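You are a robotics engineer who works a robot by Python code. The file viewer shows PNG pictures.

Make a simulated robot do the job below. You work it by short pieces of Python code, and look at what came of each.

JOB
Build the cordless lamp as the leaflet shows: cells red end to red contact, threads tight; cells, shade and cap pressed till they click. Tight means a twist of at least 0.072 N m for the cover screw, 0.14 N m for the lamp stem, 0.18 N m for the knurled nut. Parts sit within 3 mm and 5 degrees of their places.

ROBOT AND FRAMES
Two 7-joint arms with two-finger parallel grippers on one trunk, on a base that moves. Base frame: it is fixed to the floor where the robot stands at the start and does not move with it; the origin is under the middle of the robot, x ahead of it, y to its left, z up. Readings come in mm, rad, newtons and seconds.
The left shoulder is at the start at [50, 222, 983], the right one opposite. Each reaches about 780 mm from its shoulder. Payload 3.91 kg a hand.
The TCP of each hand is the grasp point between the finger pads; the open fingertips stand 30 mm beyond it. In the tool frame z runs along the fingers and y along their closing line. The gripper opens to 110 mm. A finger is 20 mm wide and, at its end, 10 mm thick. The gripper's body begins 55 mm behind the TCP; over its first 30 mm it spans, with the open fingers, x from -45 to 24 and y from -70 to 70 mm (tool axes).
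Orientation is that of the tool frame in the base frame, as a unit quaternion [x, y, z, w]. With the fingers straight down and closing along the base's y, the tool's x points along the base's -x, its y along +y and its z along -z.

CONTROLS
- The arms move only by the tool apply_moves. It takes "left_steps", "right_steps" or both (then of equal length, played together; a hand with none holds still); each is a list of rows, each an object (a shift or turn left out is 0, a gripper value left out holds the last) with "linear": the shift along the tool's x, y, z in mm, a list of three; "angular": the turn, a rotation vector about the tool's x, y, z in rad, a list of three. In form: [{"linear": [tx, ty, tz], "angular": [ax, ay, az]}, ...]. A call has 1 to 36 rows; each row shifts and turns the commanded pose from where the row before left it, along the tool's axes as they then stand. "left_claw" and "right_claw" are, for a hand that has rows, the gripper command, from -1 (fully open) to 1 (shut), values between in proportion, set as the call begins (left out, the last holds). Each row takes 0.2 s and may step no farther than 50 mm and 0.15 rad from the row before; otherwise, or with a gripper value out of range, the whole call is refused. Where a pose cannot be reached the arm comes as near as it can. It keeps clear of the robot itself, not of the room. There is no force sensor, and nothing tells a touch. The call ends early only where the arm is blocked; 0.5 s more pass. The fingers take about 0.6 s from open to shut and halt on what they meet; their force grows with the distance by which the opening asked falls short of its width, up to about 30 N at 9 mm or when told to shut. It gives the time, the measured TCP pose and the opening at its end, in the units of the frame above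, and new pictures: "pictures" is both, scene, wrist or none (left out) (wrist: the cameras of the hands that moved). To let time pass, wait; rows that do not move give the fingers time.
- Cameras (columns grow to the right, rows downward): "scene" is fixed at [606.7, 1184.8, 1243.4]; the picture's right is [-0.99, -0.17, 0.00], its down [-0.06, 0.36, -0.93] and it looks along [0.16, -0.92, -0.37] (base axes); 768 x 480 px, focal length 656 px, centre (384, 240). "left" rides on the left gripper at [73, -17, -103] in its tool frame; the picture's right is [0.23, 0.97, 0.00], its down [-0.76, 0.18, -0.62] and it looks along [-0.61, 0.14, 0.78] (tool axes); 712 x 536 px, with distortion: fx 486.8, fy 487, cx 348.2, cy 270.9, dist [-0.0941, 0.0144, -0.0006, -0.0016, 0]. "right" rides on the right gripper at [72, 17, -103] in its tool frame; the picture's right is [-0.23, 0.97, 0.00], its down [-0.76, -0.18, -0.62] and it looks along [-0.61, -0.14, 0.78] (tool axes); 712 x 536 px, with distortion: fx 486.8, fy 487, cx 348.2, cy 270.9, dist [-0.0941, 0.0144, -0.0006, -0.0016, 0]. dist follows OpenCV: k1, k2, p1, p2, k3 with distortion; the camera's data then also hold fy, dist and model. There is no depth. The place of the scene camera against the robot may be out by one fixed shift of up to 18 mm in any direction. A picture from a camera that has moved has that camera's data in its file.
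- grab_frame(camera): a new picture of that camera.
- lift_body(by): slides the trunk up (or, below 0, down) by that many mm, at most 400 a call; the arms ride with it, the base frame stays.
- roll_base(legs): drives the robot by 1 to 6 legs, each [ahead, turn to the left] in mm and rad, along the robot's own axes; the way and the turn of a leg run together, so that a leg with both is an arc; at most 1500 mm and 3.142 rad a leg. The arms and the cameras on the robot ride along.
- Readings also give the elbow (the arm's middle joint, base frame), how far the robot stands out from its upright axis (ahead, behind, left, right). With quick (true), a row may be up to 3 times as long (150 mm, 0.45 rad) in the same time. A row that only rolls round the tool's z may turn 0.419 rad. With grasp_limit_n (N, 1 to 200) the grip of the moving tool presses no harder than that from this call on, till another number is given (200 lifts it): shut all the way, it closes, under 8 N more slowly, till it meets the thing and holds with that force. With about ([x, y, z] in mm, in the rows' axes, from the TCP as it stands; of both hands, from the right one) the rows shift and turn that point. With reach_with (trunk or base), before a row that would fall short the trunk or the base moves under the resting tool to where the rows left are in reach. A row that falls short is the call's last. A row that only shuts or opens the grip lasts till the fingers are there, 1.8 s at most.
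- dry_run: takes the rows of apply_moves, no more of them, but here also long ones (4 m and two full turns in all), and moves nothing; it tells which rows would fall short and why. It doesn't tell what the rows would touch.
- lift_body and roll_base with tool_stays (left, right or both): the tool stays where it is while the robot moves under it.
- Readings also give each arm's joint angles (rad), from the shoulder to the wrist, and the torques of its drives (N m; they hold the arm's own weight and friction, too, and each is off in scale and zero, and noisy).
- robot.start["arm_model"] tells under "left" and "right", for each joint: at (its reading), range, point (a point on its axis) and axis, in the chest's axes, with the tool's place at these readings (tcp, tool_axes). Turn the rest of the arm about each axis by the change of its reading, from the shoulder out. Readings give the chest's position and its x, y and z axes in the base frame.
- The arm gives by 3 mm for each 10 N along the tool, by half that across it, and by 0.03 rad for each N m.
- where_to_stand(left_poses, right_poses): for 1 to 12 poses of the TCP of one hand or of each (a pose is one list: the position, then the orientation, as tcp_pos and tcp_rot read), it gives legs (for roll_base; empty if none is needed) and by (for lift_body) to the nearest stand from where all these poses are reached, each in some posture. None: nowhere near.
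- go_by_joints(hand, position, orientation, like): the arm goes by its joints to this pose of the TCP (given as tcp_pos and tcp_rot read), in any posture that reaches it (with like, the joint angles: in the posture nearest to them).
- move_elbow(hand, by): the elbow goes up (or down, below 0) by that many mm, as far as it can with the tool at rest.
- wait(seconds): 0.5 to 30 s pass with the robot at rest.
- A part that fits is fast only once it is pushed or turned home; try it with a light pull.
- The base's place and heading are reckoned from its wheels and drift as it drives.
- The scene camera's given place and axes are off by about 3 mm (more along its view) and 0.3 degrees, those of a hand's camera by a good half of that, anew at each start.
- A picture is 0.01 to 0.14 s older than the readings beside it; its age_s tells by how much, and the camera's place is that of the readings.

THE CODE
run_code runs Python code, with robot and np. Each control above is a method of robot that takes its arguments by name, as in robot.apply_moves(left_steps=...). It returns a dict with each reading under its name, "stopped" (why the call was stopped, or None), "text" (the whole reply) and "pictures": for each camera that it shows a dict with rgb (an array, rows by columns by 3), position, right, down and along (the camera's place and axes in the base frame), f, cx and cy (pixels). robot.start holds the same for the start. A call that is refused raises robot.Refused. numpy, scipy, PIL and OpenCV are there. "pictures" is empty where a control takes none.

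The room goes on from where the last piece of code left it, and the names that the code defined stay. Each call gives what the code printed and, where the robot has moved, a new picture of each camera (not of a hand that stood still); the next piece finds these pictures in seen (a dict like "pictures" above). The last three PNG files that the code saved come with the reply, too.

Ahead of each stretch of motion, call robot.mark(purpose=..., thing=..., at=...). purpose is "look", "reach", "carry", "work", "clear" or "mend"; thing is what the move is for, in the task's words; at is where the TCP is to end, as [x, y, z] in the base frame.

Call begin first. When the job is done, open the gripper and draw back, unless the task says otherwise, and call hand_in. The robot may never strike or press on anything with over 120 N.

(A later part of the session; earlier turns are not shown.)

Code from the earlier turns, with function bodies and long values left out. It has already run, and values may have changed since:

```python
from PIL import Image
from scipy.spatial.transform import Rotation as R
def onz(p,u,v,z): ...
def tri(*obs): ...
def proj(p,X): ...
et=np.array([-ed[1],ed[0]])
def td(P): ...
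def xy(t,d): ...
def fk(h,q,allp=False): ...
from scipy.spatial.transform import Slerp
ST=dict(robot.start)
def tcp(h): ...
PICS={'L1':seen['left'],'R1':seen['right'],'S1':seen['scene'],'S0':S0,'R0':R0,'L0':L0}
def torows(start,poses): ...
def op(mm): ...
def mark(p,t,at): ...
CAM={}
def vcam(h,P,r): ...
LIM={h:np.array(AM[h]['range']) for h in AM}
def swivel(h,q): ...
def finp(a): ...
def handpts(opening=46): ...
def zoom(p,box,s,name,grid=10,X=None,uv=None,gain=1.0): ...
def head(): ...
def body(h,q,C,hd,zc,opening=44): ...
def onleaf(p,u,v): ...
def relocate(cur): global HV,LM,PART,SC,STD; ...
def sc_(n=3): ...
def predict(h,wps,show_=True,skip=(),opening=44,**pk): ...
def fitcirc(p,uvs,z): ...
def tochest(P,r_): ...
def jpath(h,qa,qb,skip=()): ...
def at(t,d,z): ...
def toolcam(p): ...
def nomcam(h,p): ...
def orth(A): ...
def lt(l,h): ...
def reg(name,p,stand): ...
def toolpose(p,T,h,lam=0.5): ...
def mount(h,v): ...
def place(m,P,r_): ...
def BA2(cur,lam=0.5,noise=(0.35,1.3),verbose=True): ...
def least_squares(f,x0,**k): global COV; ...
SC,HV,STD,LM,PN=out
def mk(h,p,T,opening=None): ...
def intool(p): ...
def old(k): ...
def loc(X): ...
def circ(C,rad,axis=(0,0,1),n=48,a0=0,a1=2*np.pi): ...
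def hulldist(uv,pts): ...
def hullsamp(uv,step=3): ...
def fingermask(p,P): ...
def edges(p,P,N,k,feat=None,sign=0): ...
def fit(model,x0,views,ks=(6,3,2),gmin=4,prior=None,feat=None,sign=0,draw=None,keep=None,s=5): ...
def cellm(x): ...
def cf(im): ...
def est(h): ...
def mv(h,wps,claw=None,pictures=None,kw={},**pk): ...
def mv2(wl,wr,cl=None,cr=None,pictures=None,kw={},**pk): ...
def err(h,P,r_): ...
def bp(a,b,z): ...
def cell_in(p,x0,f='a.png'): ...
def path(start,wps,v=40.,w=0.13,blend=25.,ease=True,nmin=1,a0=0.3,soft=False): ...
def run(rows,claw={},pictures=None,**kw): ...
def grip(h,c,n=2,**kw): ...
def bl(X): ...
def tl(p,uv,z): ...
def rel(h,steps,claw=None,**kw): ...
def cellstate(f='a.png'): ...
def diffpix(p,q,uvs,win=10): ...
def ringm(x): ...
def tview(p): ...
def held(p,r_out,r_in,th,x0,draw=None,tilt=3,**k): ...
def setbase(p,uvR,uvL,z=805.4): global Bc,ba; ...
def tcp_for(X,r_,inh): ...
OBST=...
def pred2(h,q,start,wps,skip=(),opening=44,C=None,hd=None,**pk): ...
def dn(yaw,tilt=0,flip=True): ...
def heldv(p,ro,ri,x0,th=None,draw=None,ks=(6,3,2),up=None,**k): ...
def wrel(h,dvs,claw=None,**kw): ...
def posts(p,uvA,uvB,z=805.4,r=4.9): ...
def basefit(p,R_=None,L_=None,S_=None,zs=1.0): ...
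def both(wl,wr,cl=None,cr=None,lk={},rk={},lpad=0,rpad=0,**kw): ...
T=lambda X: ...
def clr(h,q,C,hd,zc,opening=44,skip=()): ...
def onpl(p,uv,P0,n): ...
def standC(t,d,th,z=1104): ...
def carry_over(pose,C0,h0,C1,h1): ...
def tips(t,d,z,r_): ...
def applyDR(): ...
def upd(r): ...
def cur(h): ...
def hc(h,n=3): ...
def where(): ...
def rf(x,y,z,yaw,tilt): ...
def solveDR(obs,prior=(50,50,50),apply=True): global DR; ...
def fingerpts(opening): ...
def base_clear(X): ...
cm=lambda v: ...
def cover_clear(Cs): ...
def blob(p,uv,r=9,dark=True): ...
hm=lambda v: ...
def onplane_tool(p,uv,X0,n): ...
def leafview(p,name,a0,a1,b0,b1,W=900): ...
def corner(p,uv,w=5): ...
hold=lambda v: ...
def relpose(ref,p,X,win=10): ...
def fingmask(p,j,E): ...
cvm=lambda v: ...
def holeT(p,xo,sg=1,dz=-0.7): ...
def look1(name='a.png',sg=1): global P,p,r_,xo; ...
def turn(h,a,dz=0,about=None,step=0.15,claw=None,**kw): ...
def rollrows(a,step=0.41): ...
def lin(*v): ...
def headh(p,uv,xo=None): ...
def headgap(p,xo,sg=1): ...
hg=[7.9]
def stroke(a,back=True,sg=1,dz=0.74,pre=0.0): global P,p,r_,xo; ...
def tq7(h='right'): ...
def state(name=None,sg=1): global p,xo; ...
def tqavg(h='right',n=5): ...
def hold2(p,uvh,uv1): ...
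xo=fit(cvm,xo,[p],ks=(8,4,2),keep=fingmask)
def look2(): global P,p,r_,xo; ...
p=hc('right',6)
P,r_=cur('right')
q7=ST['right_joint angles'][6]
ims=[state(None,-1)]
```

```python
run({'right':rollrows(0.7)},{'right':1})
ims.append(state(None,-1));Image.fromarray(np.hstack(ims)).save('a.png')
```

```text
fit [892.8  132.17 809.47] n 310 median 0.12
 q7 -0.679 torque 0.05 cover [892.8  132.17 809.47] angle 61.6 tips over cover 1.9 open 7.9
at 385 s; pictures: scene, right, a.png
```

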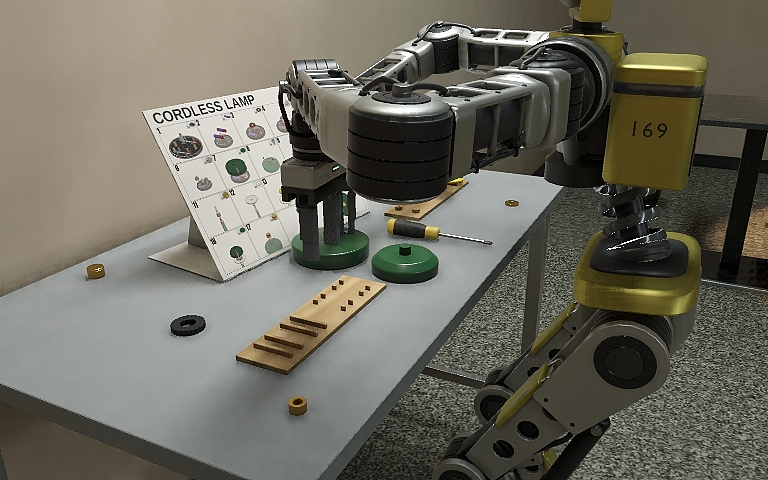

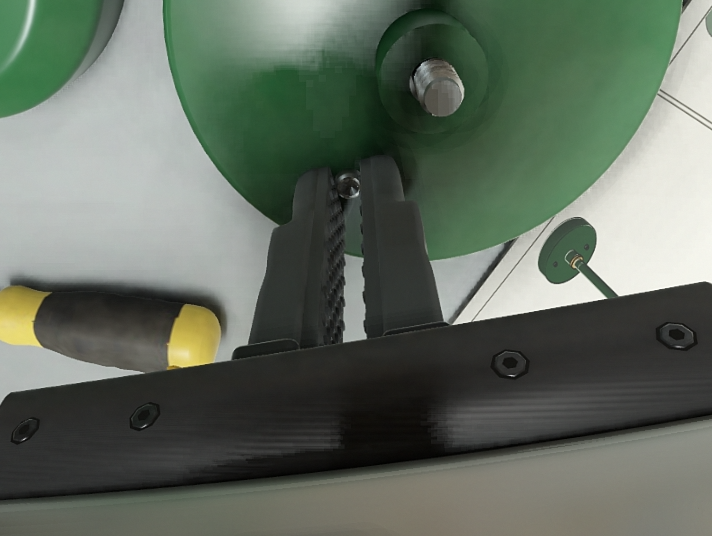

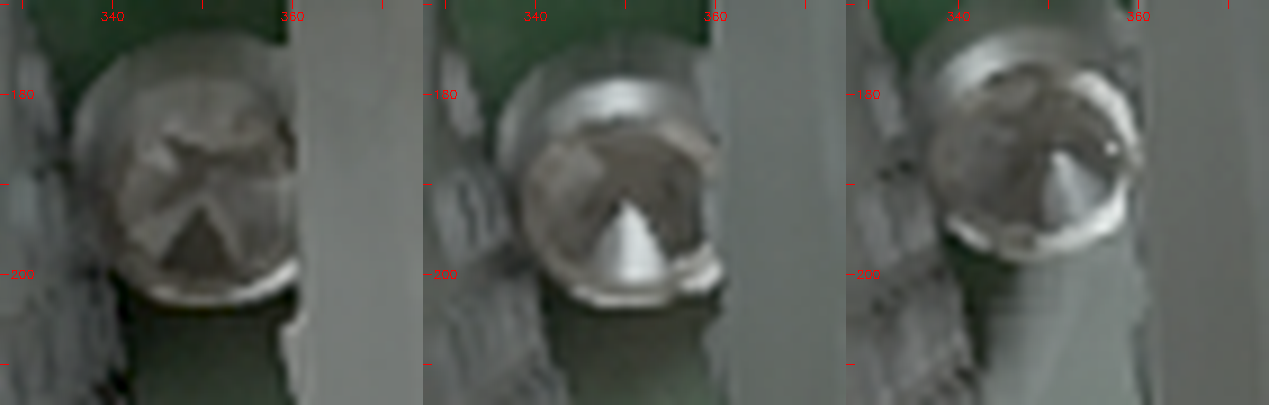

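```python
pS2seat=p
print(LM.keys());print({k:(np.round(v,1),np.round(td(v),1)) for k,v in LM.items() if any(s in k for s in('driver','tip','handle','sd'))})
print(OBST)
tipW=np.r_[xy(497,33),785]
cand=[]
for k,v in list(globals().items()):
    if isinstance(v,dict) and 'rgb' in v and 'position' in v and 'T' in v:
        try:
            uv=proj(v,tipW)[0];dd_=np.linalg.norm(tipW-v['position'])
            if 0<uv[0]<712 and 0<uv[1]<400 and (tipW-v['position'])@v['along']>0: cand.append((round(dd_),k,uv.round()))
        except Exception as e: pass
print(sorted(cand,key=lambda a:a[0]))
```

```text
dict_keys(['b1fl', 'b1fr', 'b1nl', 'b1nr', 'b2f', 'b2n', 'b2nr', 'blue', 'c40', 'c50', 'c60', 'cap', 'fa', 'hole', 'lfBL', 'nut', 'orange', 'p13', 'p14', 'p15', 'pL0', 'pR0', 'plus0', 'ring', 'scr1', 'scr2', 'shadetop', 'sleeve', 'spacer', 'stemtop', 'stud0', 'tabc', 'tip', 'w1', 'washer', 'white', 'yellow'])
{'tip': (array([605.9,  42.5, 784.7]), array([496.9,  32.5]))}
{'stem': (np.float64(335.817335705454), np.float64(260.1658011589864), 8, 1016), 'white': (np.float64(260.83164042655994), np.float64(254.7653358770667), 42, 833), 'shade': (np.float64(668.0379014923345), np.float64(132.9053200425396), 58, 826), 'cover': (np.float64(670.2886156214171), np.float64(267.5050485551343), 70, 809), 'nut': (np.float64(315.1487617964622), np.float64(392.1375911272541), 14, 795), 'base': (np.float64(670.2886156214171), np.float64(267.5050485551343), 13, 843), 'cap': (919.5, 583.3, 13, 796), 'ring': (988.4, 321.2, 24, 787), 'sleeve': (1079.4, 74.5, 11, 792), 'handle': (519, 222, 16, 812)}
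[]
at 385 s; pictures: none, as the robot has not moved
```

```python
cand=[]
for k in PICS:
    try:
        v=old(k);uv=proj(v,tipW)[0];dd_=np.linalg.norm(tipW-v['position'])
        if 0<uv[0]<712 and 0<uv[1]<536 and (tipW-v['position'])@v['along']>0: cand.append((round(dd_),k,uv.round()))
    except Exception as e: pass
print(sorted(cand,key=lambda a:a[0]))
S=sc_(8);zoom(S,(375,205,505,260),9,'a.png',gain=1.3)
zoom(pS2seat,(0,260,260,400),5,'b.png',gain=1.3)
```

```text
[(431, 'R0', array([445., 180.]))]
at 385 s; pictures: a.png, b.png
```

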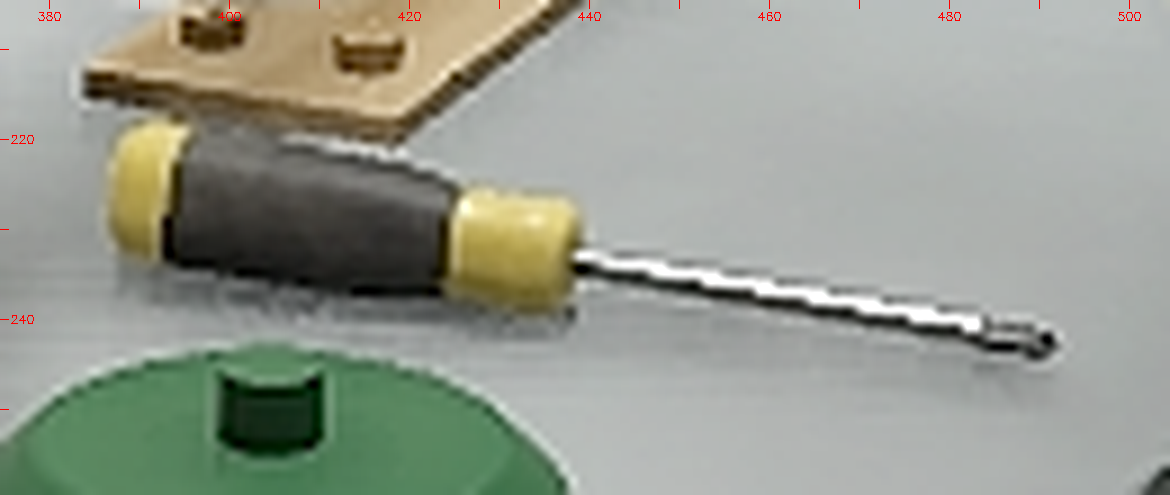

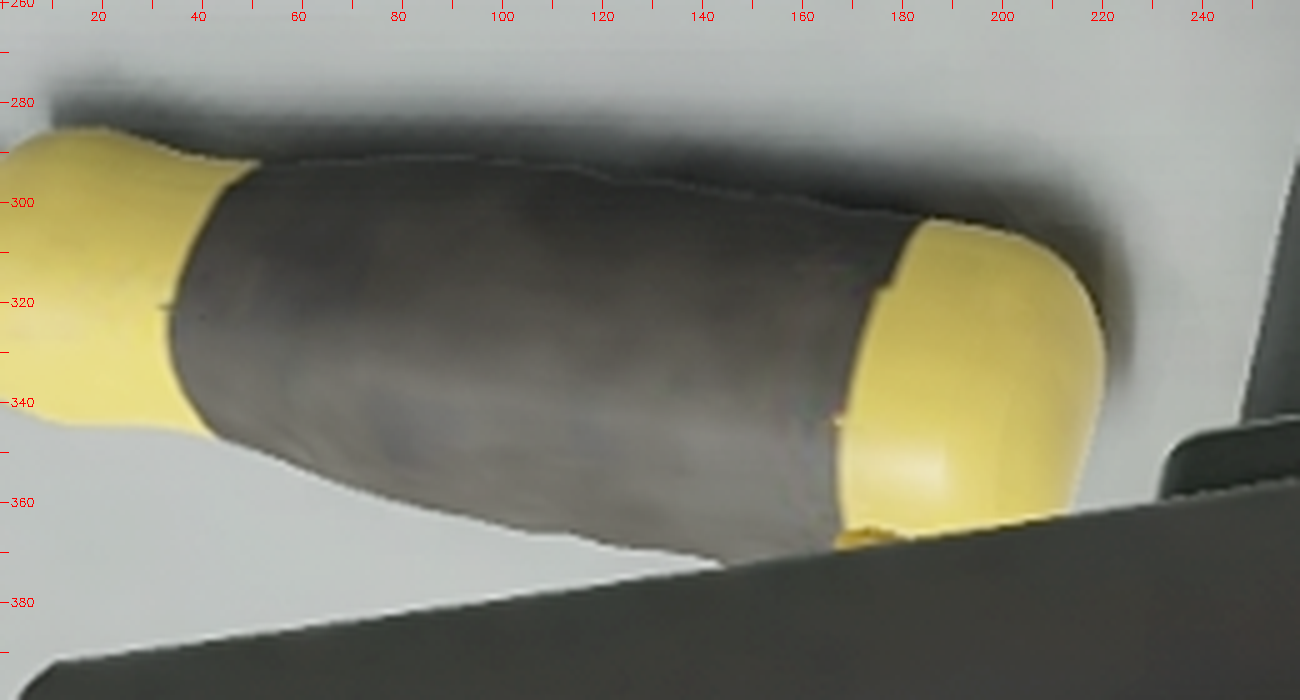

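```python
pr=pS2seat
for a,b in [((386.5,225),(219,338)),((394.5,226),(178,340)),((425,231),(47,320))]:
    X,e=tri((S,*a),(pr,*b));print(T(X),e)
for uv in [(438.5,233),(492,243)]:
    print([T(onz(S,*uv,z)) for z in (785,790,795)])
print(LIM['right'] if isinstance(LIM,dict) else LIM, ST['chest position'],td(ST['chest position']))
Tq,Ro,Pj,Aj=fk('right',np.array(ST['right_joint angles']),True);print(np.linalg.norm(Tq-Pj[5]),np.linalg.norm(Pj[3]-Pj[5]),np.linalg.norm(Pj[3]-Pj[1]),Pj[1])
# screws now
stud=onz(pr,444,97,840.5);print(stud,xo,T(xo))
```

```text
[530.6, 236.0, 796.8] [0.87, 0.87]
[526.9, 219.3, 797.6] [0.73, 0.73]
[518.3, 159.2, 794.2] [0.44, 0.44]
[[495.3, 140.9, 785.0], [507.5, 136.1, 790.0], [519.8, 131.2, 795.0]]
[[499.4, 32.4, 785.0], [511.6, 28.8, 790.0], [523.8, 25.1, 795.0]]
[[-1.15  2.97]
 [-0.4   2.57]
 [-2.57  2.57]
 [ 0.03  2.51]
 [-2.86  2.86]
 [-2.01  2.01]
 [-3.    3.  ]] [455.6, 184.4, 1106.1] [ 586.76 -153.63]
189.99999663826247 288.68295046788745 298.25106615133944 [  50.  -222.2    0. ]
[893.51 132.96 840.5 ] [892.8  132.17 809.47] [669.1, 278.9, 809.5]
at 385 s; pictures: none, as the robot has not moved
```

```python
OBST['cover']=(*td(xo),70,809);OBST['base']=(*td(xo),13,843)
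ca=np.radians(61.5);SCR={1:np.r_[xo[:2]+42.25*np.array([np.cos(ca),np.sin(ca)]),813.9],2:np.r_[xo[:2]-42.25*np.array([np.cos(ca),np.sin(ca)]),813.9]}
print({k:T(v) for k,v in SCR.items()})
Hc=np.r_[xy(524,198),795.3];tipW=np.r_[xy(503,31),788.5];axW=(Hc-tipW)/np.linalg.norm(Hc-tipW)
q0=np.array(ST['right_joint angles']);s0=tcp('right')
for tau in (0,-0.2,-0.35,-0.5):
    rg=dn(0.13,tau);G=Hc-rg.apply([0,0,22]);Hv=G-rg.apply([0,0,70])
    q1,w1,e1,m1=pred2('right',q0,s0,[(s0[0]+[0,0,50],s0[1]),(Hv,rg),(G,rg)],opening=60,skip=('handle','cover','base'))
    print('tau',tau,'grasp q',q1,round(e1,1),{k:v for k,v in w1.items() if v<60})
    tipT=rg.inv().apply(tipW-G);axT=rg.inv().apply(axW);pit=np.pi/2-np.arcsin(axW[2])
    def wpose(sx,yaw,h=0):
        r=dn(yaw,tau+pit);return (sx+[0,0,h]-r.apply(tipT),r)
    for y0,y1 in ((1.3,-0.7),(1.0,-1.0),(0.6,-1.4)):
        q2,w2,e2,m2=pred2('right',q1,(G,rg),[(G+[0,0,60],rg),wpose(SCR[2],y0,50),wpose(SCR[2],y0)],opening=30,skip=('handle','cover','base'))
        q3,w3,e3,m3=pred2('right',q2,wpose(SCR[2],y0),[wpose(SCR[2],y) for y in np.linspace(y0,y1,9)[1:]],opening=30)
        print('  ',y0,y1,q2,round(e2,1),m2.min().round(2),{k:v for k,v in w2.items() if v<50},'->',q3,round(e3,1),m3.min().round(2),{k:v for k,v in w3.items() if v<50})
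```

```text
{1: [710.5, 286.9, 813.9], 2: [627.6, 270.9, 813.9]}
tau 0 grasp q [ 1.72  0.43 -2.08  2.01 -1.64  1.11  1.46] 0.0 {'leaf': 54, 'stem': 56, 'shade': 48}
   1.3 -0.7 [ 1.16  0.86 -1.5   2.05 -2.85 -0.09  0.93] 0.0 0.01 {'stem': 27} -> [-0.51 -0.19 -1.    2.09 -2.04 -1.36 -1.88] 306.9 0.0 {'stem': 41}
   1.0 -1.0 [ 0.61  0.71 -0.97  2.24 -2.85  0.42  0.62] 0.0 0.0 {} -> [ 0.2  -0.3  -0.76  1.71 -1.72 -1.74 -2.06] 220.8 0.0 {'shade': 48}
   0.6 -1.4 [ 1.91  0.49 -2.01  2.36 -2.79  1.24  1.97] 128.5 0.06 {} -> [ 2.18  0.55 -2.01  1.21 -2.49  1.44  1.97] 548.6 0.08 {}
tau -0.2 grasp q [ 1.71  0.39 -2.08  1.83 -1.35  1.15  1.22] 0.0 {'leaf': 54, 'stem': 46, 'shade': 51}
   1.3 -0.7 [ 1.58  0.84 -1.85  2.09 -2.1   0.    0.4 ] 0.0 0.27 {'stem': 32} -> [-0.25  0.01  0.75  2.38 -2.84  0.85 -0.02] 525.4 0.02 {'stem': 0, 'white': 34}
   1.0 -1.0 [ 1.07  0.8  -1.33  2.28 -2.8   0.57  0.91] 0.0 0.05 {} -> [-0.29  0.16  0.92  2.28 -2.86  0.9   0.2 ] 621.8 0.0 {'stem': 0}
   0.6 -1.4 [ 1.68  0.55 -1.73  2.33 -2.78  1.18  1.59] 43.8 0.08 {} -> [ 2.1  -0.4  -2.42  1.41 -1.22  1.98  2.71] 128.0 0.0 {}
tau -0.35 grasp q [ 1.68  0.35 -2.08  1.69 -1.18  1.24  1.07] 0.0 {'leaf': 50, 'stem': 36, 'shade': 51}
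   1.3 -0.7 [ 1.63  0.82 -1.79  2.1  -1.68  0.22  0.06] 0.0 0.35 {'stem': 47} -> [ 0.87  1.34 -1.07  2.01 -2.82  1.09  0.86] 474.7 0.04 {'leaf': 0, 'stem': -38}
   1.0 -1.0 [ 1.61  0.78 -1.78  2.27 -2.75  0.56  1.23] 0.0 0.11 {'stem': 47} -> [ 2.05 -0.37 -2.13  1.45 -1.56  1.98  2.58] 49.8 0.0 {}
   0.6 -1.4 [ 1.35  0.6  -1.48  2.34 -2.83  1.27  1.31] 23.2 0.04 {'stem': 47} -> [ 2.08 -0.4  -2.32  1.32 -1.2   1.99  2.71] 92.2 0.0 {}
tau -0.5 grasp q [ 1.63  0.31 -2.07  1.54 -1.04  1.35  0.94] 0.0 {'leaf': 30, 'stem': 27, 'shade': 51}
   1.3 -0.7 [ 1.66  0.78 -1.72  2.08 -1.62  0.43  0.07] 0.0 0.42 {'leaf': 40, 'stem': 37} -> [ 1.95 -0.3  -1.91  1.58 -1.81  1.97  2.46] 0.0 0.01 {'stem': 21}
   1.0 -1.0 [ 1.75  0.72 -1.82  2.24 -2.41  0.61  1.06] 0.0 0.27 {'leaf': 40, 'stem': 37} -> [ 2.   -0.37 -2.02  1.37 -1.55  1.98  2.55] 18.3 0.01 {}
   0.6 -1.4 [ 1.98  0.44 -2.    2.32 -2.62  1.06  1.79] 0.0 0.19 {'leaf': 40, 'stem': 37} -> [ 2.06 -0.4  -2.22  1.22 -1.2   1.98  2.69] 58.5 0.0 {}
at 385 s; pictures: none, as the robot has not moved
```

```python
tau=-0.4;rg=dn(0.13,tau);G=Hc-rg.apply([0,0,22]);Hv=G-rg.apply([0,0,85])
P,r_=cur('right');wr=[(P+[0,0,45],r_),(Hv,rg)]
predict('right',wr+[(G,rg)],opening=62,skip=('handle',))
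def campose(h,camtd,yaw,tilt,flip=False):
    r=dn(yaw,tilt,flip);c=np.r_[xy(*camtd[:2]),camtd[2]];return c-r.apply(CAM[h][0]),r
for c_,yw,tl_ in [((895,385,990),-2.0,0.5),((895,385,990),-1.85,0.5),((895,385,990),-2.2,0.5)]:
    PL,rL=campose('left',c_,yw,tl_);v=vcam('left',PL,rL)
    print(T(PL),proj(v,[SCR[1],SCR[2],SCR[1]+[0,0,90],SCR[2]+[0,0,90],np.r_[xo[:2],841]]).round().tolist())
    predict('left',[(PL,rL)],opening=48)
Image.fromarray(hc('left',2)['rgb']).save('a.png')
```

```text
q end [ 1.66  0.34 -2.08  1.64 -1.13  1.27  1.02] min [ 1.65  0.12 -2.08  1.5  -1.47  1.27 -0.68] max [ 1.78  0.34 -1.84  1.64 -1.02  1.48  1.02] err 0.0 swivel 1.16 {'leaf': 43, 'wall': 293, 'stem': 33, 'white': 170, 'shade': 50, 'cover': 15, 'nut': 202, 'base': 15, 'cap': 369, 'ring': 311, 'sleeve': 416, 'fin': 175}
[786.1, 354.1, 934.2] [[283.0, 110.0], [303.0, 196.0], [251.0, 263.0], [281.0, 320.0], [287.0, 196.0]]
q end [ 1.46  0.67 -1.39  1.2   1.95 -1.61 -1.48] min [ 1.46  0.67 -1.51  1.2   1.61 -1.61 -1.48] max [ 1.56  1.43 -1.39  2.3   1.95 -1.41  0.85] err 0.0 swivel 1.71 {'leaf': 42, 'wall': 233, 'stem': 422, 'white': 468, 'shade': 138, 'cover': 113, 'nut': 436, 'base': 124, 'cap': 242, 'ring': 149, 'sleeve': 179, 'handle': 277, 'fin': 81}
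[782.7, 370.7, 934.2] [[225.0, 92.0], [239.0, 181.0], [182.0, 247.0], [210.0, 307.0], [223.0, 180.0]]
q end [ 1.46  0.65 -1.38  1.17  1.93 -1.54 -1.36] min [ 1.46  0.65 -1.51  1.17  1.61 -1.59 -1.36] max [ 1.56  1.43 -1.38  2.3   1.93 -1.38  0.85] err 0.0 swivel 1.72 {'leaf': 26, 'wall': 223, 'stem': 429, 'white': 475, 'shade': 140, 'cover': 111, 'nut': 437, 'base': 120, 'cap': 241, 'ring': 147, 'sleeve': 179, 'handle': 274, 'fin': 68}
[794.5, 333.0, 934.2] [[360.0, 125.0], [386.0, 207.0], [341.0, 278.0], [375.0, 332.0], [371.0, 208.0]]
q end [ 1.46  0.68 -1.4   1.23  1.96 -1.69 -1.64] min [ 1.46  0.68 -1.51  1.23  1.61 -1.69 -1.64] max [ 1.56  1.44 -1.4   2.3   1.96 -1.43  0.85] err 0.0 swivel 1.7 {'leaf': 60, 'wall': 238, 'stem': 419, 'white': 466, 'shade': 137, 'cover': 110, 'nut': 442, 'base': 119, 'cap': 241, 'ring': 151, 'sleeve': 178, 'handle': 270, 'fin': 95}
at 385 s; pictures: a.png
```

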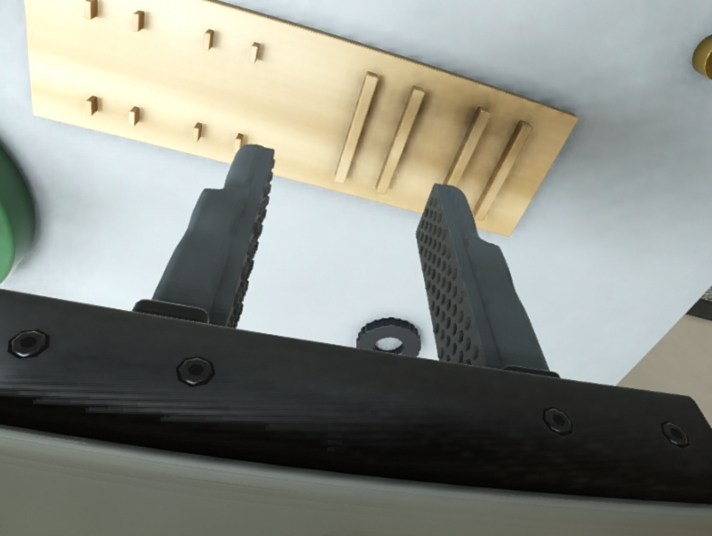

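```python
PL,rL=campose('left',(895,385,990),-2.15,0.5)
mark('clear','cover screw',P+[0,0,45])
grip('right',op(22),n=1)
mark('reach','screwdriver',Hv)
both([(PL,rL)],wr,None,op(50),rk=dict(soft=False),lpad=0)
pr=hc('right',6);pl=hc('left',8);S=sc_(6)
zoom(pr,(200,60,500,360),3,'a.png',X=np.array([Hc,tipW,np.r_[xy(530.6,236),796.8]]),gain=1.2)
zoom(pl,(260,60,440,260),5,'b.png',X=np.array([SCR[1],SCR[2]]),gain=1.2)
```

```text
opening 21.8
rows 20 19
at 390 s; pictures: scene, right, left, a.png, b.png
```

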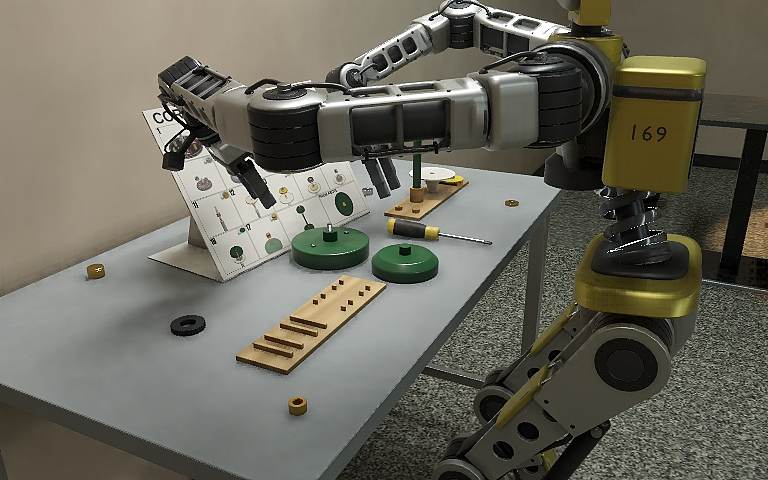

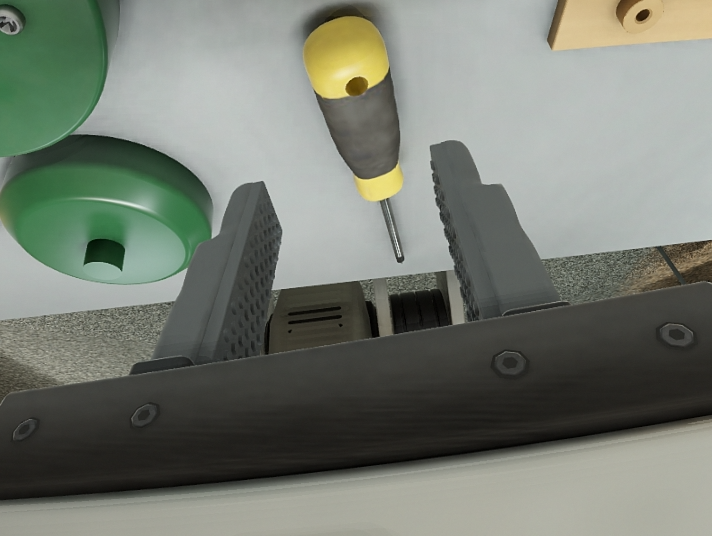

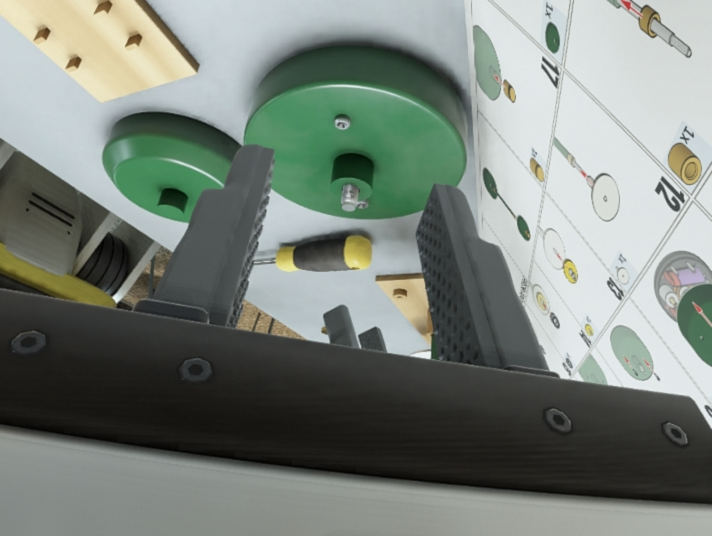

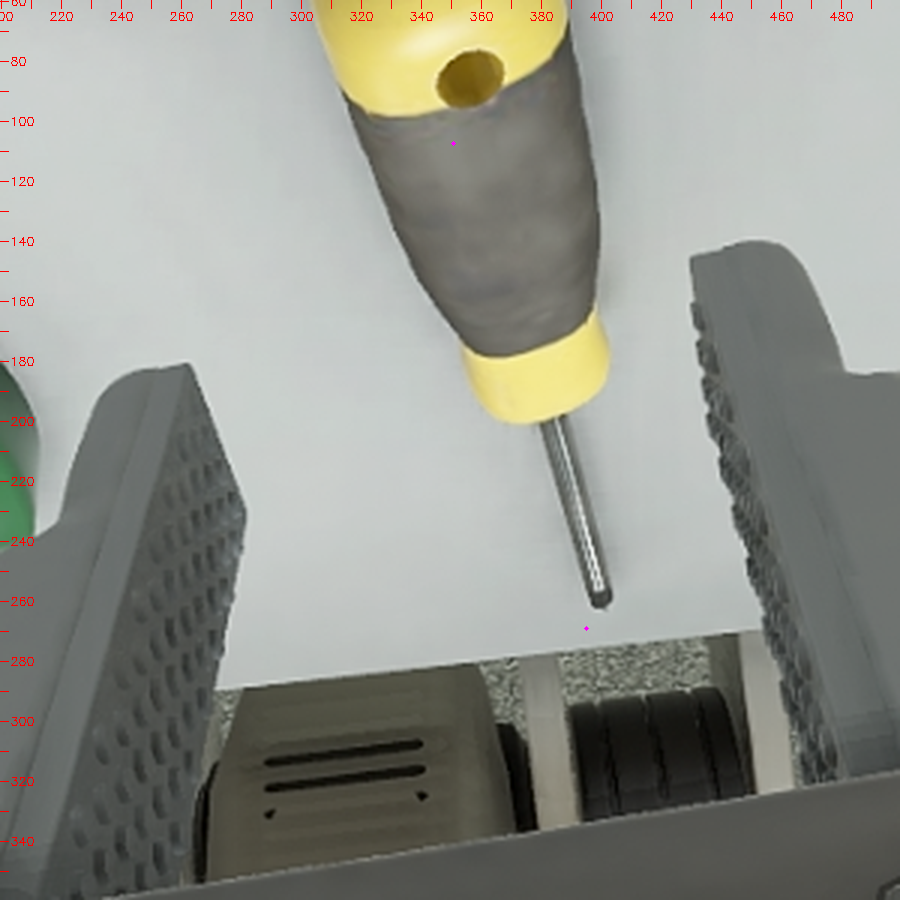

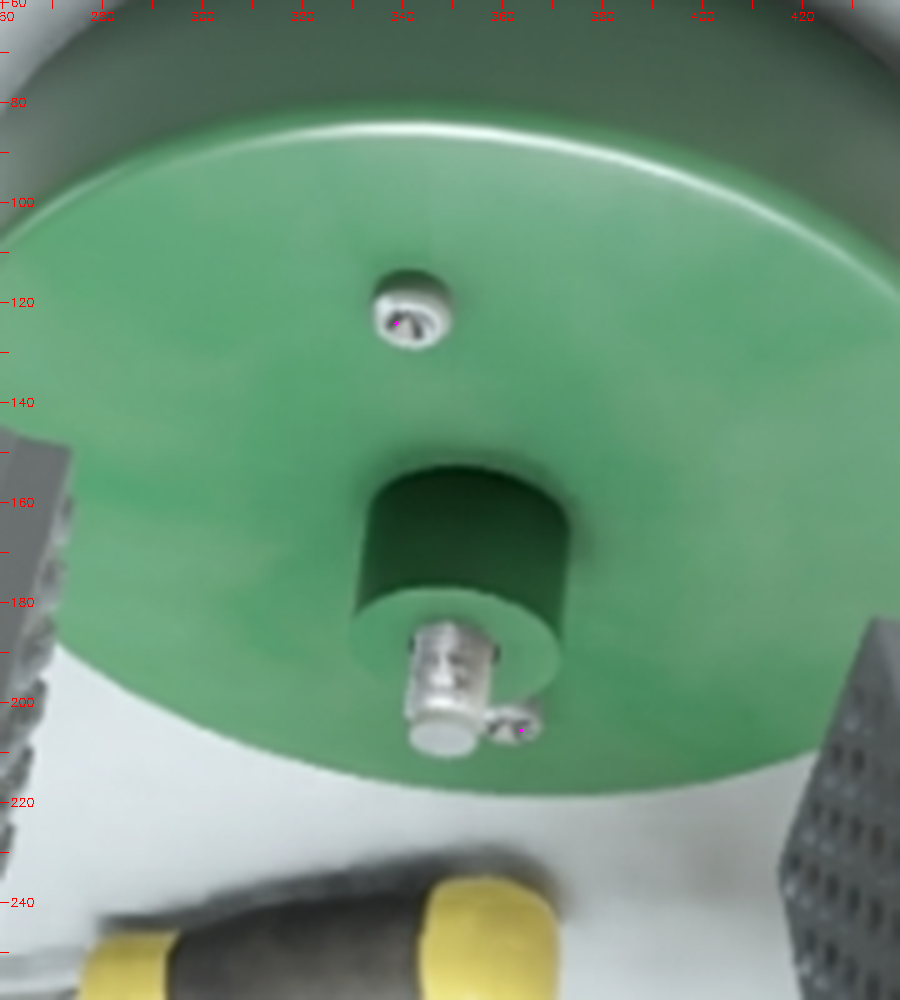

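```python
zoom(pl,(240,220,390,290),7,'a.png',gain=1.2);zoom(pr,(280,0,430,130),6,'b.png',gain=1.2);zoom(pr,(375,225,425,275),16,'c.png',gain=1.2)
print('tip',[ (T(X),e) for X,e in [tri((pr,400.7,261),(S,492,243))]])
print('shaft mid',[T(onz(pr,384,199,z)) for z in (791,793,795)],[T(onz(pl,262,261.5,z)) for z in (791,793,795)])
print('butt',[T(onz(pr,346,55,z)) for z in (794,796)])
```

```text
tip [([497.8, 33.1, 784.0], [0.38, 0.38])]
shaft mid [[510.0, 122.1, 791.0], [510.2, 124.8, 793.0], [510.4, 127.5, 795.0]] [[510.3, 112.0, 791.0], [514.2, 114.7, 793.0], [518.1, 117.5, 795.0]]
butt [[523.7, 224.4, 794.0], [523.7, 225.9, 796.0]]
at 390 s; pictures: a.png, b.png, c.png
```

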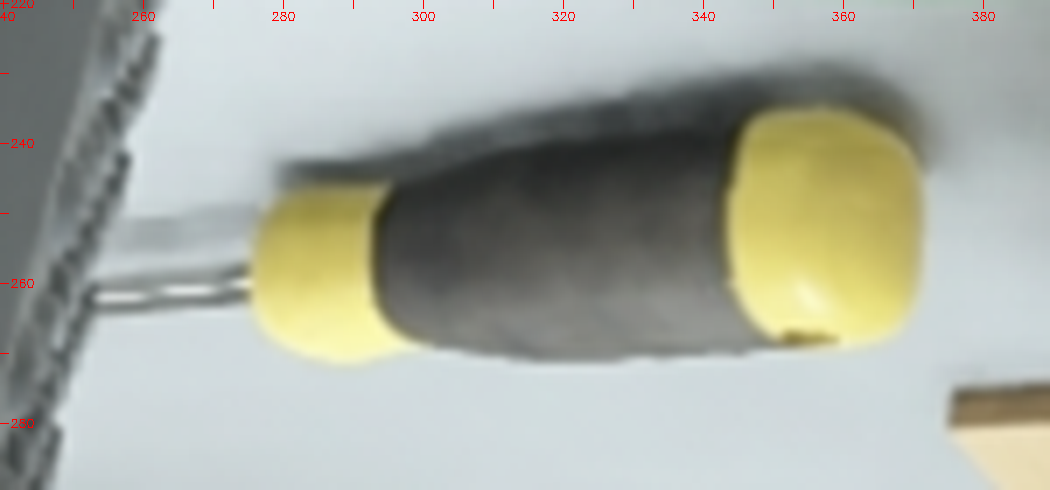

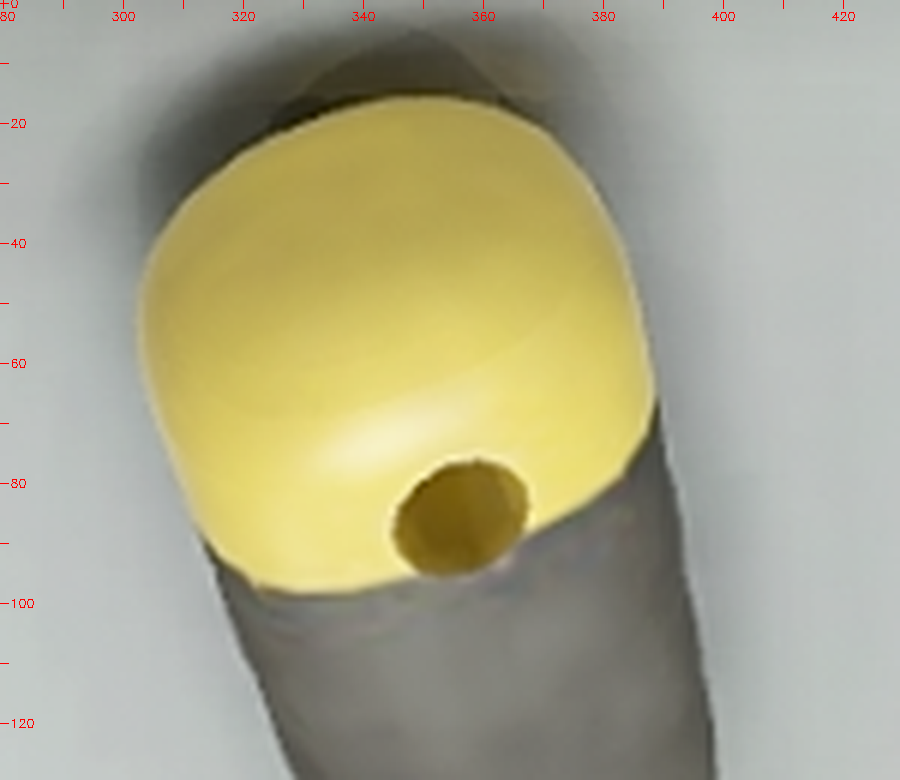

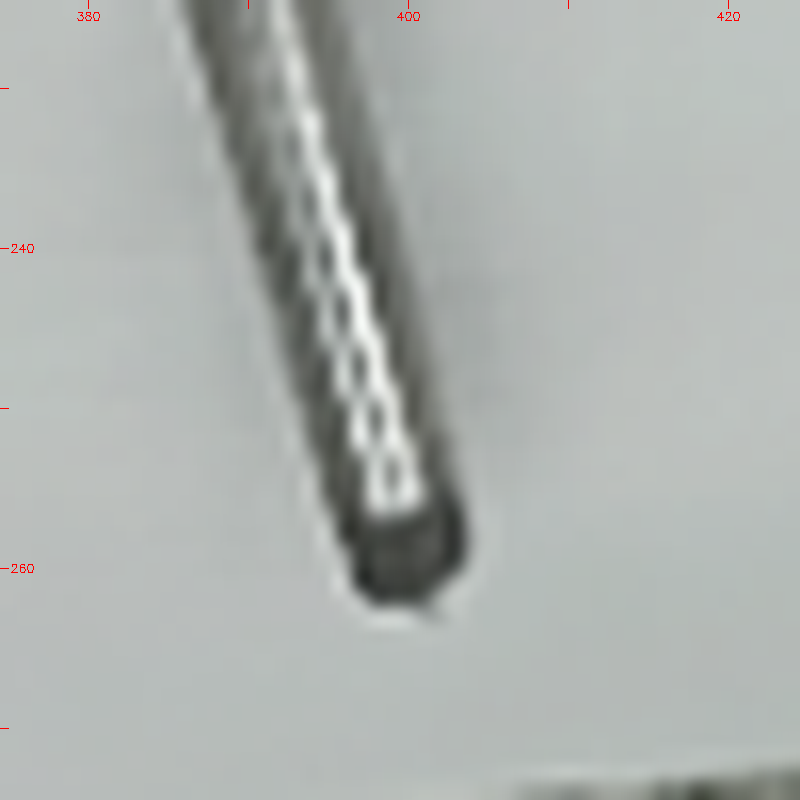

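```python
Hc=np.r_[xy(520.2,198),793.7];tipW=np.r_[xy(497.8,32),786.3];axW=(Hc-tipW)/np.linalg.norm(Hc-tipW)
rg=dn(0.135,tau);G=Hc-rg.apply([0,0,23.3]);SD0=(G.copy(),rg)
mark('reach','screwdriver',G)
mv('right',[(G,rg)],v=30)
pr=hc('right',4);print(cur('right')[0]-G)
grip('right',1,n=3)
pr2=hc('right',4);pl2=hc('left',8);zoom(pl2,(240,200,400,300),6,'a.png',gain=1.2)
```

```text
[-0.85  1.19 -0.63]
opening 32.8
at 392 s; pictures: scene, right, a.png
```

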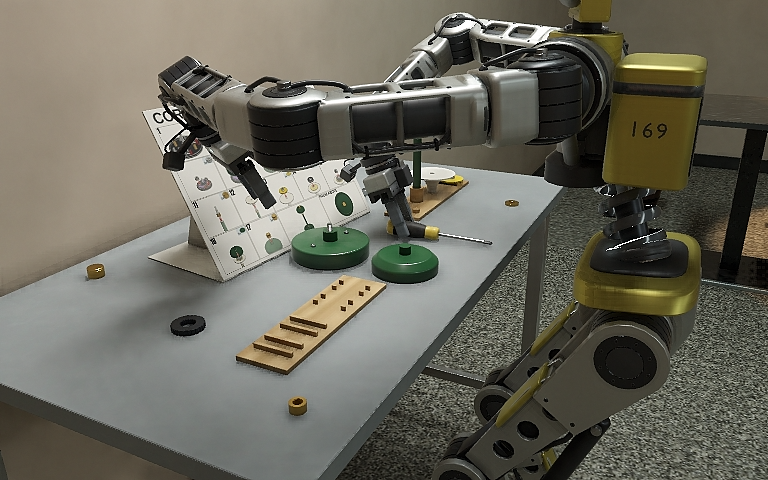

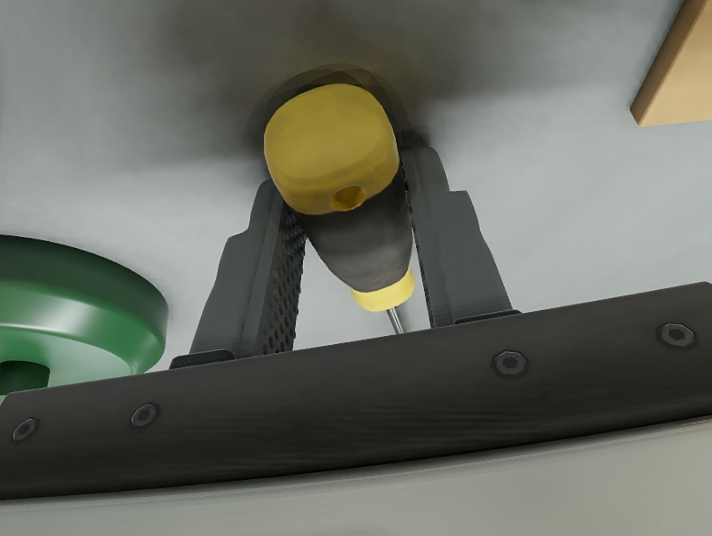

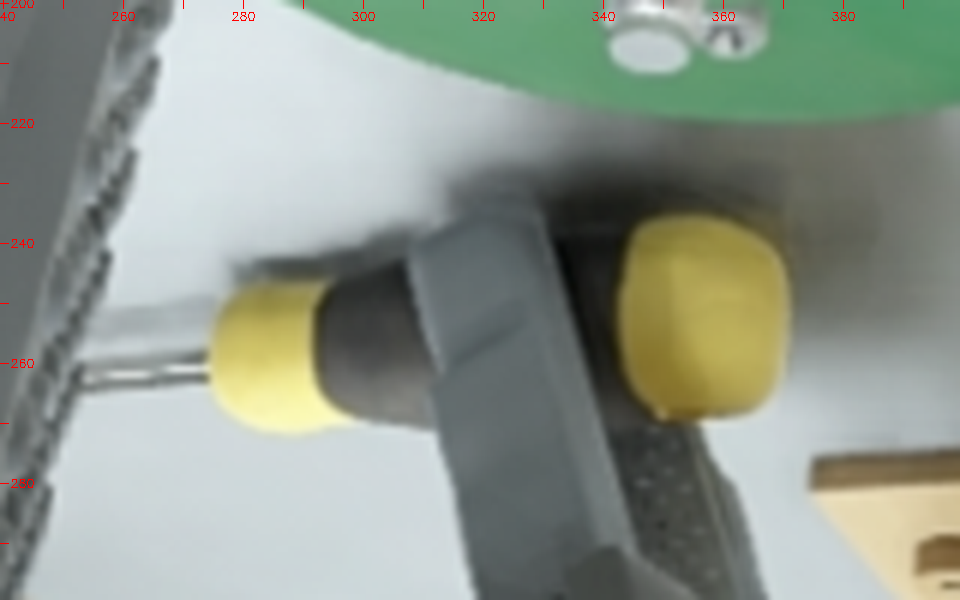

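```python
P,r_=cur('right');SD1=(P.copy(),r_);tipT=r_.inv().apply(tipW-P);axT=r_.inv().apply(axW);print(tipT,axT)
for k,uv in ((1,(341.7,124.7)),(2,(361.5,205.3))): print(k,T(onz(pl,*uv,813.9)),T(SCR[k]))
def sdr(yaw):
    r=dn(yaw,tau+np.pi/2);a=r.apply(axT);n=np.cross(a,[0,0,1]);return R.from_rotvec(n/np.linalg.norm(n)*np.arccos(a[2]))*r
def sdp(tip,yaw): r=sdr(yaw);return (np.array(tip)-r.apply(tipT),r)
Y0=1.25;E=sdp(SCR[1]+[0,0,14],Y0)
wps=[(P+[0,0,55],r_),(E[0]+[0,0,35]-30*np.r_[et,0],E[1]),E]
pth=path((P,r_),wps,blend=30);print([T(a+b.apply(tipT)) for a,b in pth][::2]);print([T(a) for a,b in pth][::2])
q=predict('right',wps,opening=33,skip=('handle',))
print(pred2('right',q,E,[sdp(SCR[1],y) for y in np.linspace(Y0,-0.2,8)],opening=33))
print(robot.dry_run(right_steps=torows((P,r_),pth))['text'])
hl=body('left',np.array(ST['left_joint angles']),np.array(ST['chest position'])[:2],head(),ST['chest position'][2],48)
def handgap(Pr,rr,opening=33,other=None):
    other=hl if other is None else other
    H=handpts(opening);X=rr.apply(H[:,:3])+Pr
    return (np.linalg.norm(X[:,None]-other[0][None],axis=2)-H[:,3][:,None]-other[1][None]).min()
print([round(handgap(*sdp(SCR[1],y))) for y in np.linspace(Y0,-0.4,8)], min(handgap(*a) for a in pth))
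```

```text
[-151.26    1.51   93.74] [ 0.91 -0.   -0.42]
1 [709.7, 288.4, 813.9] [710.5, 286.9, 813.9]
2 [628.2, 269.5, 813.9] [627.6, 270.9, 813.9]
[[497.8, 32.0, 799.8], [499.4, 41.3, 836.8], [507.2, 66.2, 827.4], [521.6, 97.5, 819.9], [543.1, 133.8, 816.3], [571.4, 173.5, 818.2], [605.9, 214.8, 827.0], [645.7, 255.7, 843.6], [695.5, 286.9, 845.5], [710.5, 286.9, 827.9]]
[[522.3, 206.0, 828.2], [531.3, 210.7, 880.7], [550.4, 220.8, 904.1], [569.5, 230.9, 927.4], [588.6, 241.0, 950.8], [607.8, 251.2, 974.2], [626.9, 261.3, 997.5], [646.0, 271.4, 1020.9], [676.2, 279.5, 1022.2], [691.3, 279.5, 1004.7]]
q end [ 1.65  0.52 -1.73  1.96 -2.13  0.36  0.65] min [ 1.65  0.35 -2.1   1.68 -2.13  0.33  0.54] max [ 1.93  0.62 -1.73  2.07 -1.06  1.31  1.03] err 0.0 swivel 1.44 {'leaf': 51, 'wall': 326, 'stem': 43, 'white': 170, 'shade': 70, 'cover': 64, 'nut': 206, 'base': 82, 'cap': 380, 'ring': 317, 'sleeve': 434, 'fin': 179}
(array([ 1.63, -0.28, -1.73,  1.63, -2.51,  1.99,  2.01]), {'leaf': 130, 'wall': 349, 'stem': 8, 'white': 152, 'shade': 147, 'cover': 159, 'nut': 248, 'base': 125, 'cap': 369, 'ring': 288, 'sleeve': 366, 'handle': 185, 'fin': 178}, np.float64(0.009783619566892929), array([1.33, 0.12, 0.84, 0.4 , 0.  , 0.02, 1.  ]))
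every row is in reach
[68, 74, 69, 64, 61, 60, 62, 58] 66.09826367603787
at 392 s; pictures: scene
```

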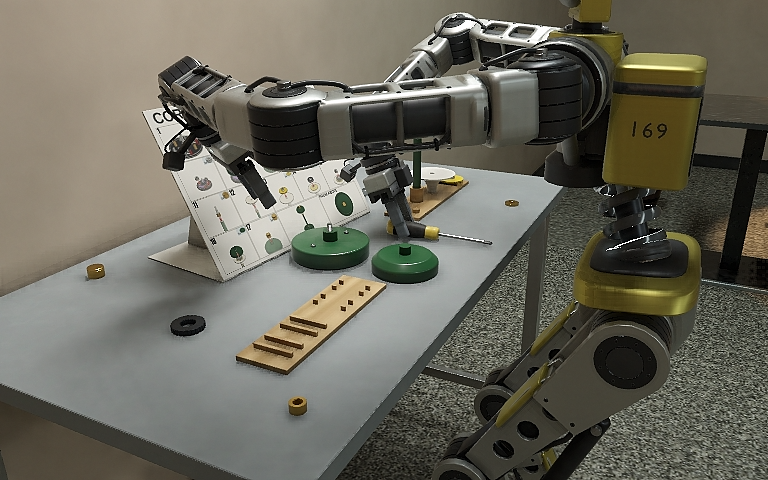

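```python
def tipwps(seq,tipT_,n=4):
    out=[]
    for (a,ra),(b,rb) in zip(seq[:-1],seq[1:]):
        sl=Slerp([0,1],R.concatenate([ra,rb]))
        for s in np.linspace(0,1,n+1)[1:]: out.append((np.array(a)+(np.array(b)-a)*s-sl(s).apply(tipT_),sl(s)))
    return out
for Y0 in (1.3,1.6):
    E=sdp(SCR[1]+[0,0,14],Y0)
    wps=[(P+[0,0,70],r_),(E[0]+[0,0,58]-30*np.r_[et,0],E[1]),E]
    pth=path((P,r_),wps,blend=25);print([T(a+b.apply(tipT)) for a,b in pth][::2])
    q=predict('right',wps,opening=33,skip=('handle',))
    for k in (1,2):
        qq=q;st=E
        if k==2: qq=pred2('right',qq,st,[sdp(SCR[2],Y0)],opening=33)[0];st=sdp(SCR[2],Y0)
        for y in np.arange(Y0,-0.25,-0.3):
            qq,w1,e1,m1=pred2('right',qq,st,[sdp(SCR[k],y)],opening=33);st=sdp(SCR[k],y);print('  ',k,round(y,1),qq,w1['stem'],w1['leaf'],round(swivel('right',qq),2))
```

```text
[[497.8, 32.0, 799.9], [498.3, 36.9, 853.9], [504.0, 60.4, 846.0], [516.5, 90.5, 839.2], [536.1, 126.0, 835.6], [562.9, 165.1, 837.2], [596.3, 206.0, 845.3], [635.4, 246.8, 861.0], [683.3, 285.3, 875.5], [707.9, 286.9, 833.1]]
q end [ 1.65  0.52 -1.73  1.93 -1.93  0.33  0.42] min [ 1.65  0.35 -2.1   1.68 -1.93  0.33  0.23] max [ 1.94  0.63 -1.69  2.04 -1.04  1.34  1.04] err 0.0 swivel 1.45 {'leaf': 51, 'wall': 326, 'stem': 43, 'white': 170, 'shade': 70, 'cover': 64, 'nut': 206, 'base': 82, 'cap': 379, 'ring': 318, 'sleeve': 435, 'fin': 178}
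   1 1.3 [ 1.61  0.52 -1.73  1.92 -1.98  0.32  0.43] 54 126 1.46
   1 1.0 [ 1.36  0.46 -1.48  2.07 -2.57  0.8   0.94] 39 129 1.73
   1 0.7 [ 1.29  0.31 -1.45  2.11 -2.81  1.23  1.21] 15 131 1.82
   1 0.4 [ 1.41  0.12 -1.57  2.04 -2.85  1.58  1.51] 8 135 1.7
   1 0.1 [ 1.4  -0.08 -1.57  1.88 -2.86  1.88  1.65] 18 141 1.72
   1 -0.2 [ 1.61 -0.28 -1.71  1.63 -2.54  2.    1.99] 58 148 1.43
   2 1.3 [ 1.73  0.8  -1.88  2.11 -1.67  0.22  0.1 ] 57 131 1.37
   2 1.0 [ 1.4   0.78 -1.53  2.28 -2.51  0.68  0.92] 61 134 1.64
   2 0.7 [ 1.31  0.62 -1.46  2.36 -2.79  1.16  1.22] 72 136 1.75
   2 0.4 [ 1.47  0.39 -1.63  2.33 -2.84  1.57  1.58] 43 140 1.61
   2 0.1 [ 1.44  0.17 -1.61  2.2  -2.82  1.94  1.72] 15 146 1.66
   2 -0.2 [ 1.81 -0.08 -1.84  2.   -2.33  1.97  2.24] 16 152 1.21
[[497.8, 32.0, 800.1], [497.1, 37.1, 854.7], [498.3, 59.9, 848.9], [506.5, 88.7, 842.9], [522.2, 122.0, 838.8], [545.6, 158.5, 838.4], [576.4, 196.4, 843.2], [613.5, 233.9, 854.4], [655.9, 269.2, 872.8], [699.6, 286.9, 849.0], [710.5, 286.9, 827.9]]
q end [ 1.4   0.49 -1.42  1.7  -1.13  0.64 -0.65] min [ 1.4   0.35 -2.1   1.68 -1.28  0.64 -0.65] max [ 1.88  0.63 -1.37  1.93 -1.03  1.34  1.04] err 0.0 swivel 1.73 {'leaf': 51, 'wall': 321, 'stem': 22, 'white': 170, 'shade': 70, 'cover': 64, 'nut': 206, 'base': 82, 'cap': 374, 'ring': 318, 'sleeve': 442, 'fin': 179}
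   1 1.6 [ 1.37  0.49 -1.43  1.7  -1.13  0.62 -0.67] 14 105 1.73
   1 1.3 [ 1.61  0.52 -1.73  1.92 -1.99  0.32  0.44] 21 109 1.46
   1 1.0 [ 1.36  0.46 -1.48  2.07 -2.57  0.8   0.95] 39 129 1.73
   1 0.7 [ 1.29  0.31 -1.45  2.11 -2.81  1.23  1.21] 15 131 1.82
   1 0.4 [ 1.41  0.12 -1.57  2.04 -2.85  1.58  1.52] 8 135 1.7
   1 0.1 [ 1.4  -0.08 -1.57  1.88 -2.86  1.88  1.65] 18 141 1.72
   1 -0.2 [ 1.61 -0.28 -1.71  1.63 -2.54  2.    1.99] 58 148 1.43
   2 1.6 [ 1.31  0.76 -1.36  1.87 -1.04  0.7  -0.79] 14 110 1.74
   2 1.3 [ 1.53  0.82 -1.65  2.11 -1.69  0.36  0.05] 20 114 1.54
   2 1.0 [ 1.32  0.78 -1.44  2.28 -2.48  0.72  0.84] 55 134 1.71
   2 0.7 [ 1.23  0.61 -1.39  2.36 -2.78  1.18  1.16] 71 136 1.82
   2 0.4 [ 1.41  0.39 -1.59  2.33 -2.86  1.59  1.53] 38 140 1.67
   2 0.1 [ 1.4   0.17 -1.58  2.2  -2.86  1.95  1.68] 9 146 1.7
   2 -0.2 [ 1.81 -0.08 -1.84  2.   -2.33  1.97  2.24] 54 152 1.21
at 392 s; pictures: none, as the robot has not moved
```

```python
C0=np.array(ST['chest position']);q0=np.array(ST['right_joint angles'])
for up_ in (70,110):
  C1=C0+[0,0,up_];Y0=1.4
  E=sdp(SCR[1]+[0,0,14],Y0);st=(P+[0,0,up_],r_)
  wps=[(E[0]+[0,0,58]-30*np.r_[et,0],E[1]),E]
  q,w1,e1,m1=pred2('right',q0,st,wps,opening=33,C=C1);print(up_,q,w1['stem'],e1)
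  for k in (1,2):
        qq=q;st=E
        if k==2: qq=pred2('right',qq,st,[sdp(SCR[2],Y0)],opening=33,C=C1)[0];st=sdp(SCR[2],Y0)
        for y in np.arange(Y0,-0.45,-0.3):
            qq,w1,e1,m1=pred2('right',qq,st,[sdp(SCR[k],y)],opening=33,C=C1);st=sdp(SCR[k],y);print('  ',k,round(y,1),qq,w1['stem'],w1['leaf'],round(swivel('right',qq),2),round(e1,1))
```

```text
70 [ 1.51  0.5  -1.8   1.82 -1.55  0.2  -0.15] 77 0.007814064736257332
   1 1.4 [ 1.49  0.49 -1.82  1.8  -1.55  0.18 -0.17] 68 118 1.45 0.0
   1 1.1 [ 1.09  0.48 -1.41  1.97 -2.57  0.64  0.65] 51 123 1.89 0.0
   1 0.8 [ 0.7   0.29 -1.04  1.95 -2.82  0.97  0.52] 54 101 2.36 33.0
   1 0.5 [ 0.7   0.29 -1.04  1.7  -2.82  0.87  0.52] 70 11 2.32 131.4
   1 0.2 [ 0.7   0.29 -1.04  1.32 -2.82  0.64  0.52] 41 0 2.26 263.6
   1 -0.1 [ 0.7   0.29 -1.04  1.32 -2.82  0.64  0.52] 41 1 2.26 266.3
   1 -0.4 [ 0.87  0.73 -1.04  1.32 -2.82  0.64  0.52] -25 -20 1.9 481.0
   2 1.4 [ 1.37  0.79 -1.69  1.97 -1.31  0.29 -0.55] 48 123 1.54 0.0
   2 1.1 [ 1.09  0.79 -1.43  2.16 -2.48  0.53  0.58] 57 128 1.77 0.0
   2 0.8 [ 0.51  0.5  -0.91  2.28 -2.84  1.05  0.5 ] 76 135 2.38 0.0
   2 0.5 [ 0.25  0.33 -0.64  2.25 -2.84  1.15  0.23] 132 111 2.69 67.6
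   2 0.2 [ 0.25  0.33 -0.64  1.87 -2.84  0.85  0.23] 93 8 2.65 158.0
   2 -0.1 [ 0.25  0.33 -0.64  1.83 -2.84  0.85  0.23] 89 1 2.64 212.8
   2 -0.4 [ 0.7   0.65 -0.31  1.83 -2.84  1.34  0.56] 49 4 2.44 422.0
110 [ 1.47  0.47 -1.88  1.76 -1.49  0.11 -0.25] 90 0.006000146955673545
   1 1.4 [ 1.42  0.46 -1.87  1.74 -1.47  0.11 -0.31] 79 118 1.43 0.0
   1 1.1 [ 0.92  0.46 -1.34  1.91 -2.61  0.61  0.51] 59 118 2.01 9.3
   1 0.8 [ 0.33  0.11 -0.74  1.96 -2.83  0.98  0.05] 71 115 2.81 23.8
   1 0.5 [ 0.33  0.11 -0.74  1.88 -2.83  0.98  0.05] 145 91 2.81 106.0
   1 0.2 [ 0.33  0.11 -0.74  1.54 -2.83  0.68  0.05] 128 4 2.77 167.3
   1 -0.1 [-0.36  0.11  0.17  2.32 -2.83  0.84 -0.05] 0 0 2.91 383.2
   1 -0.4 [-0.39  0.11  0.41  2.32 -2.83  0.86  0.07] 0 132 2.8 488.0
   2 1.4 [ 1.25  0.77 -1.68  1.91 -1.27  0.27 -0.69] 51 123 1.56 0.0
   2 1.1 [ 0.89  0.76 -1.33  2.1  -2.51  0.5   0.44] 61 128 1.87 0.2
   2 0.8 [ 0.21  0.33 -0.71  2.21 -2.86  0.99  0.16] 84 135 2.7 0.0
   2 0.5 [ 0.01  0.11 -0.34  2.21 -2.86  1.06 -0.13] 96 96 3.02 84.6
   2 0.2 [ 0.01  0.11 -0.34  2.18 -2.86  1.06 -0.13] 95 89 3.02 118.1
   2 -0.1 [-0.38  0.11  0.21  2.4  -2.86  0.89 -0.03] 0 120 2.9 308.9
   2 -0.4 [-0.4   0.11  0.44  2.4  -2.86  0.93  0.09] 0 152 2.8 410.8
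at 392 s; pictures: none, as the robot has not moved
```

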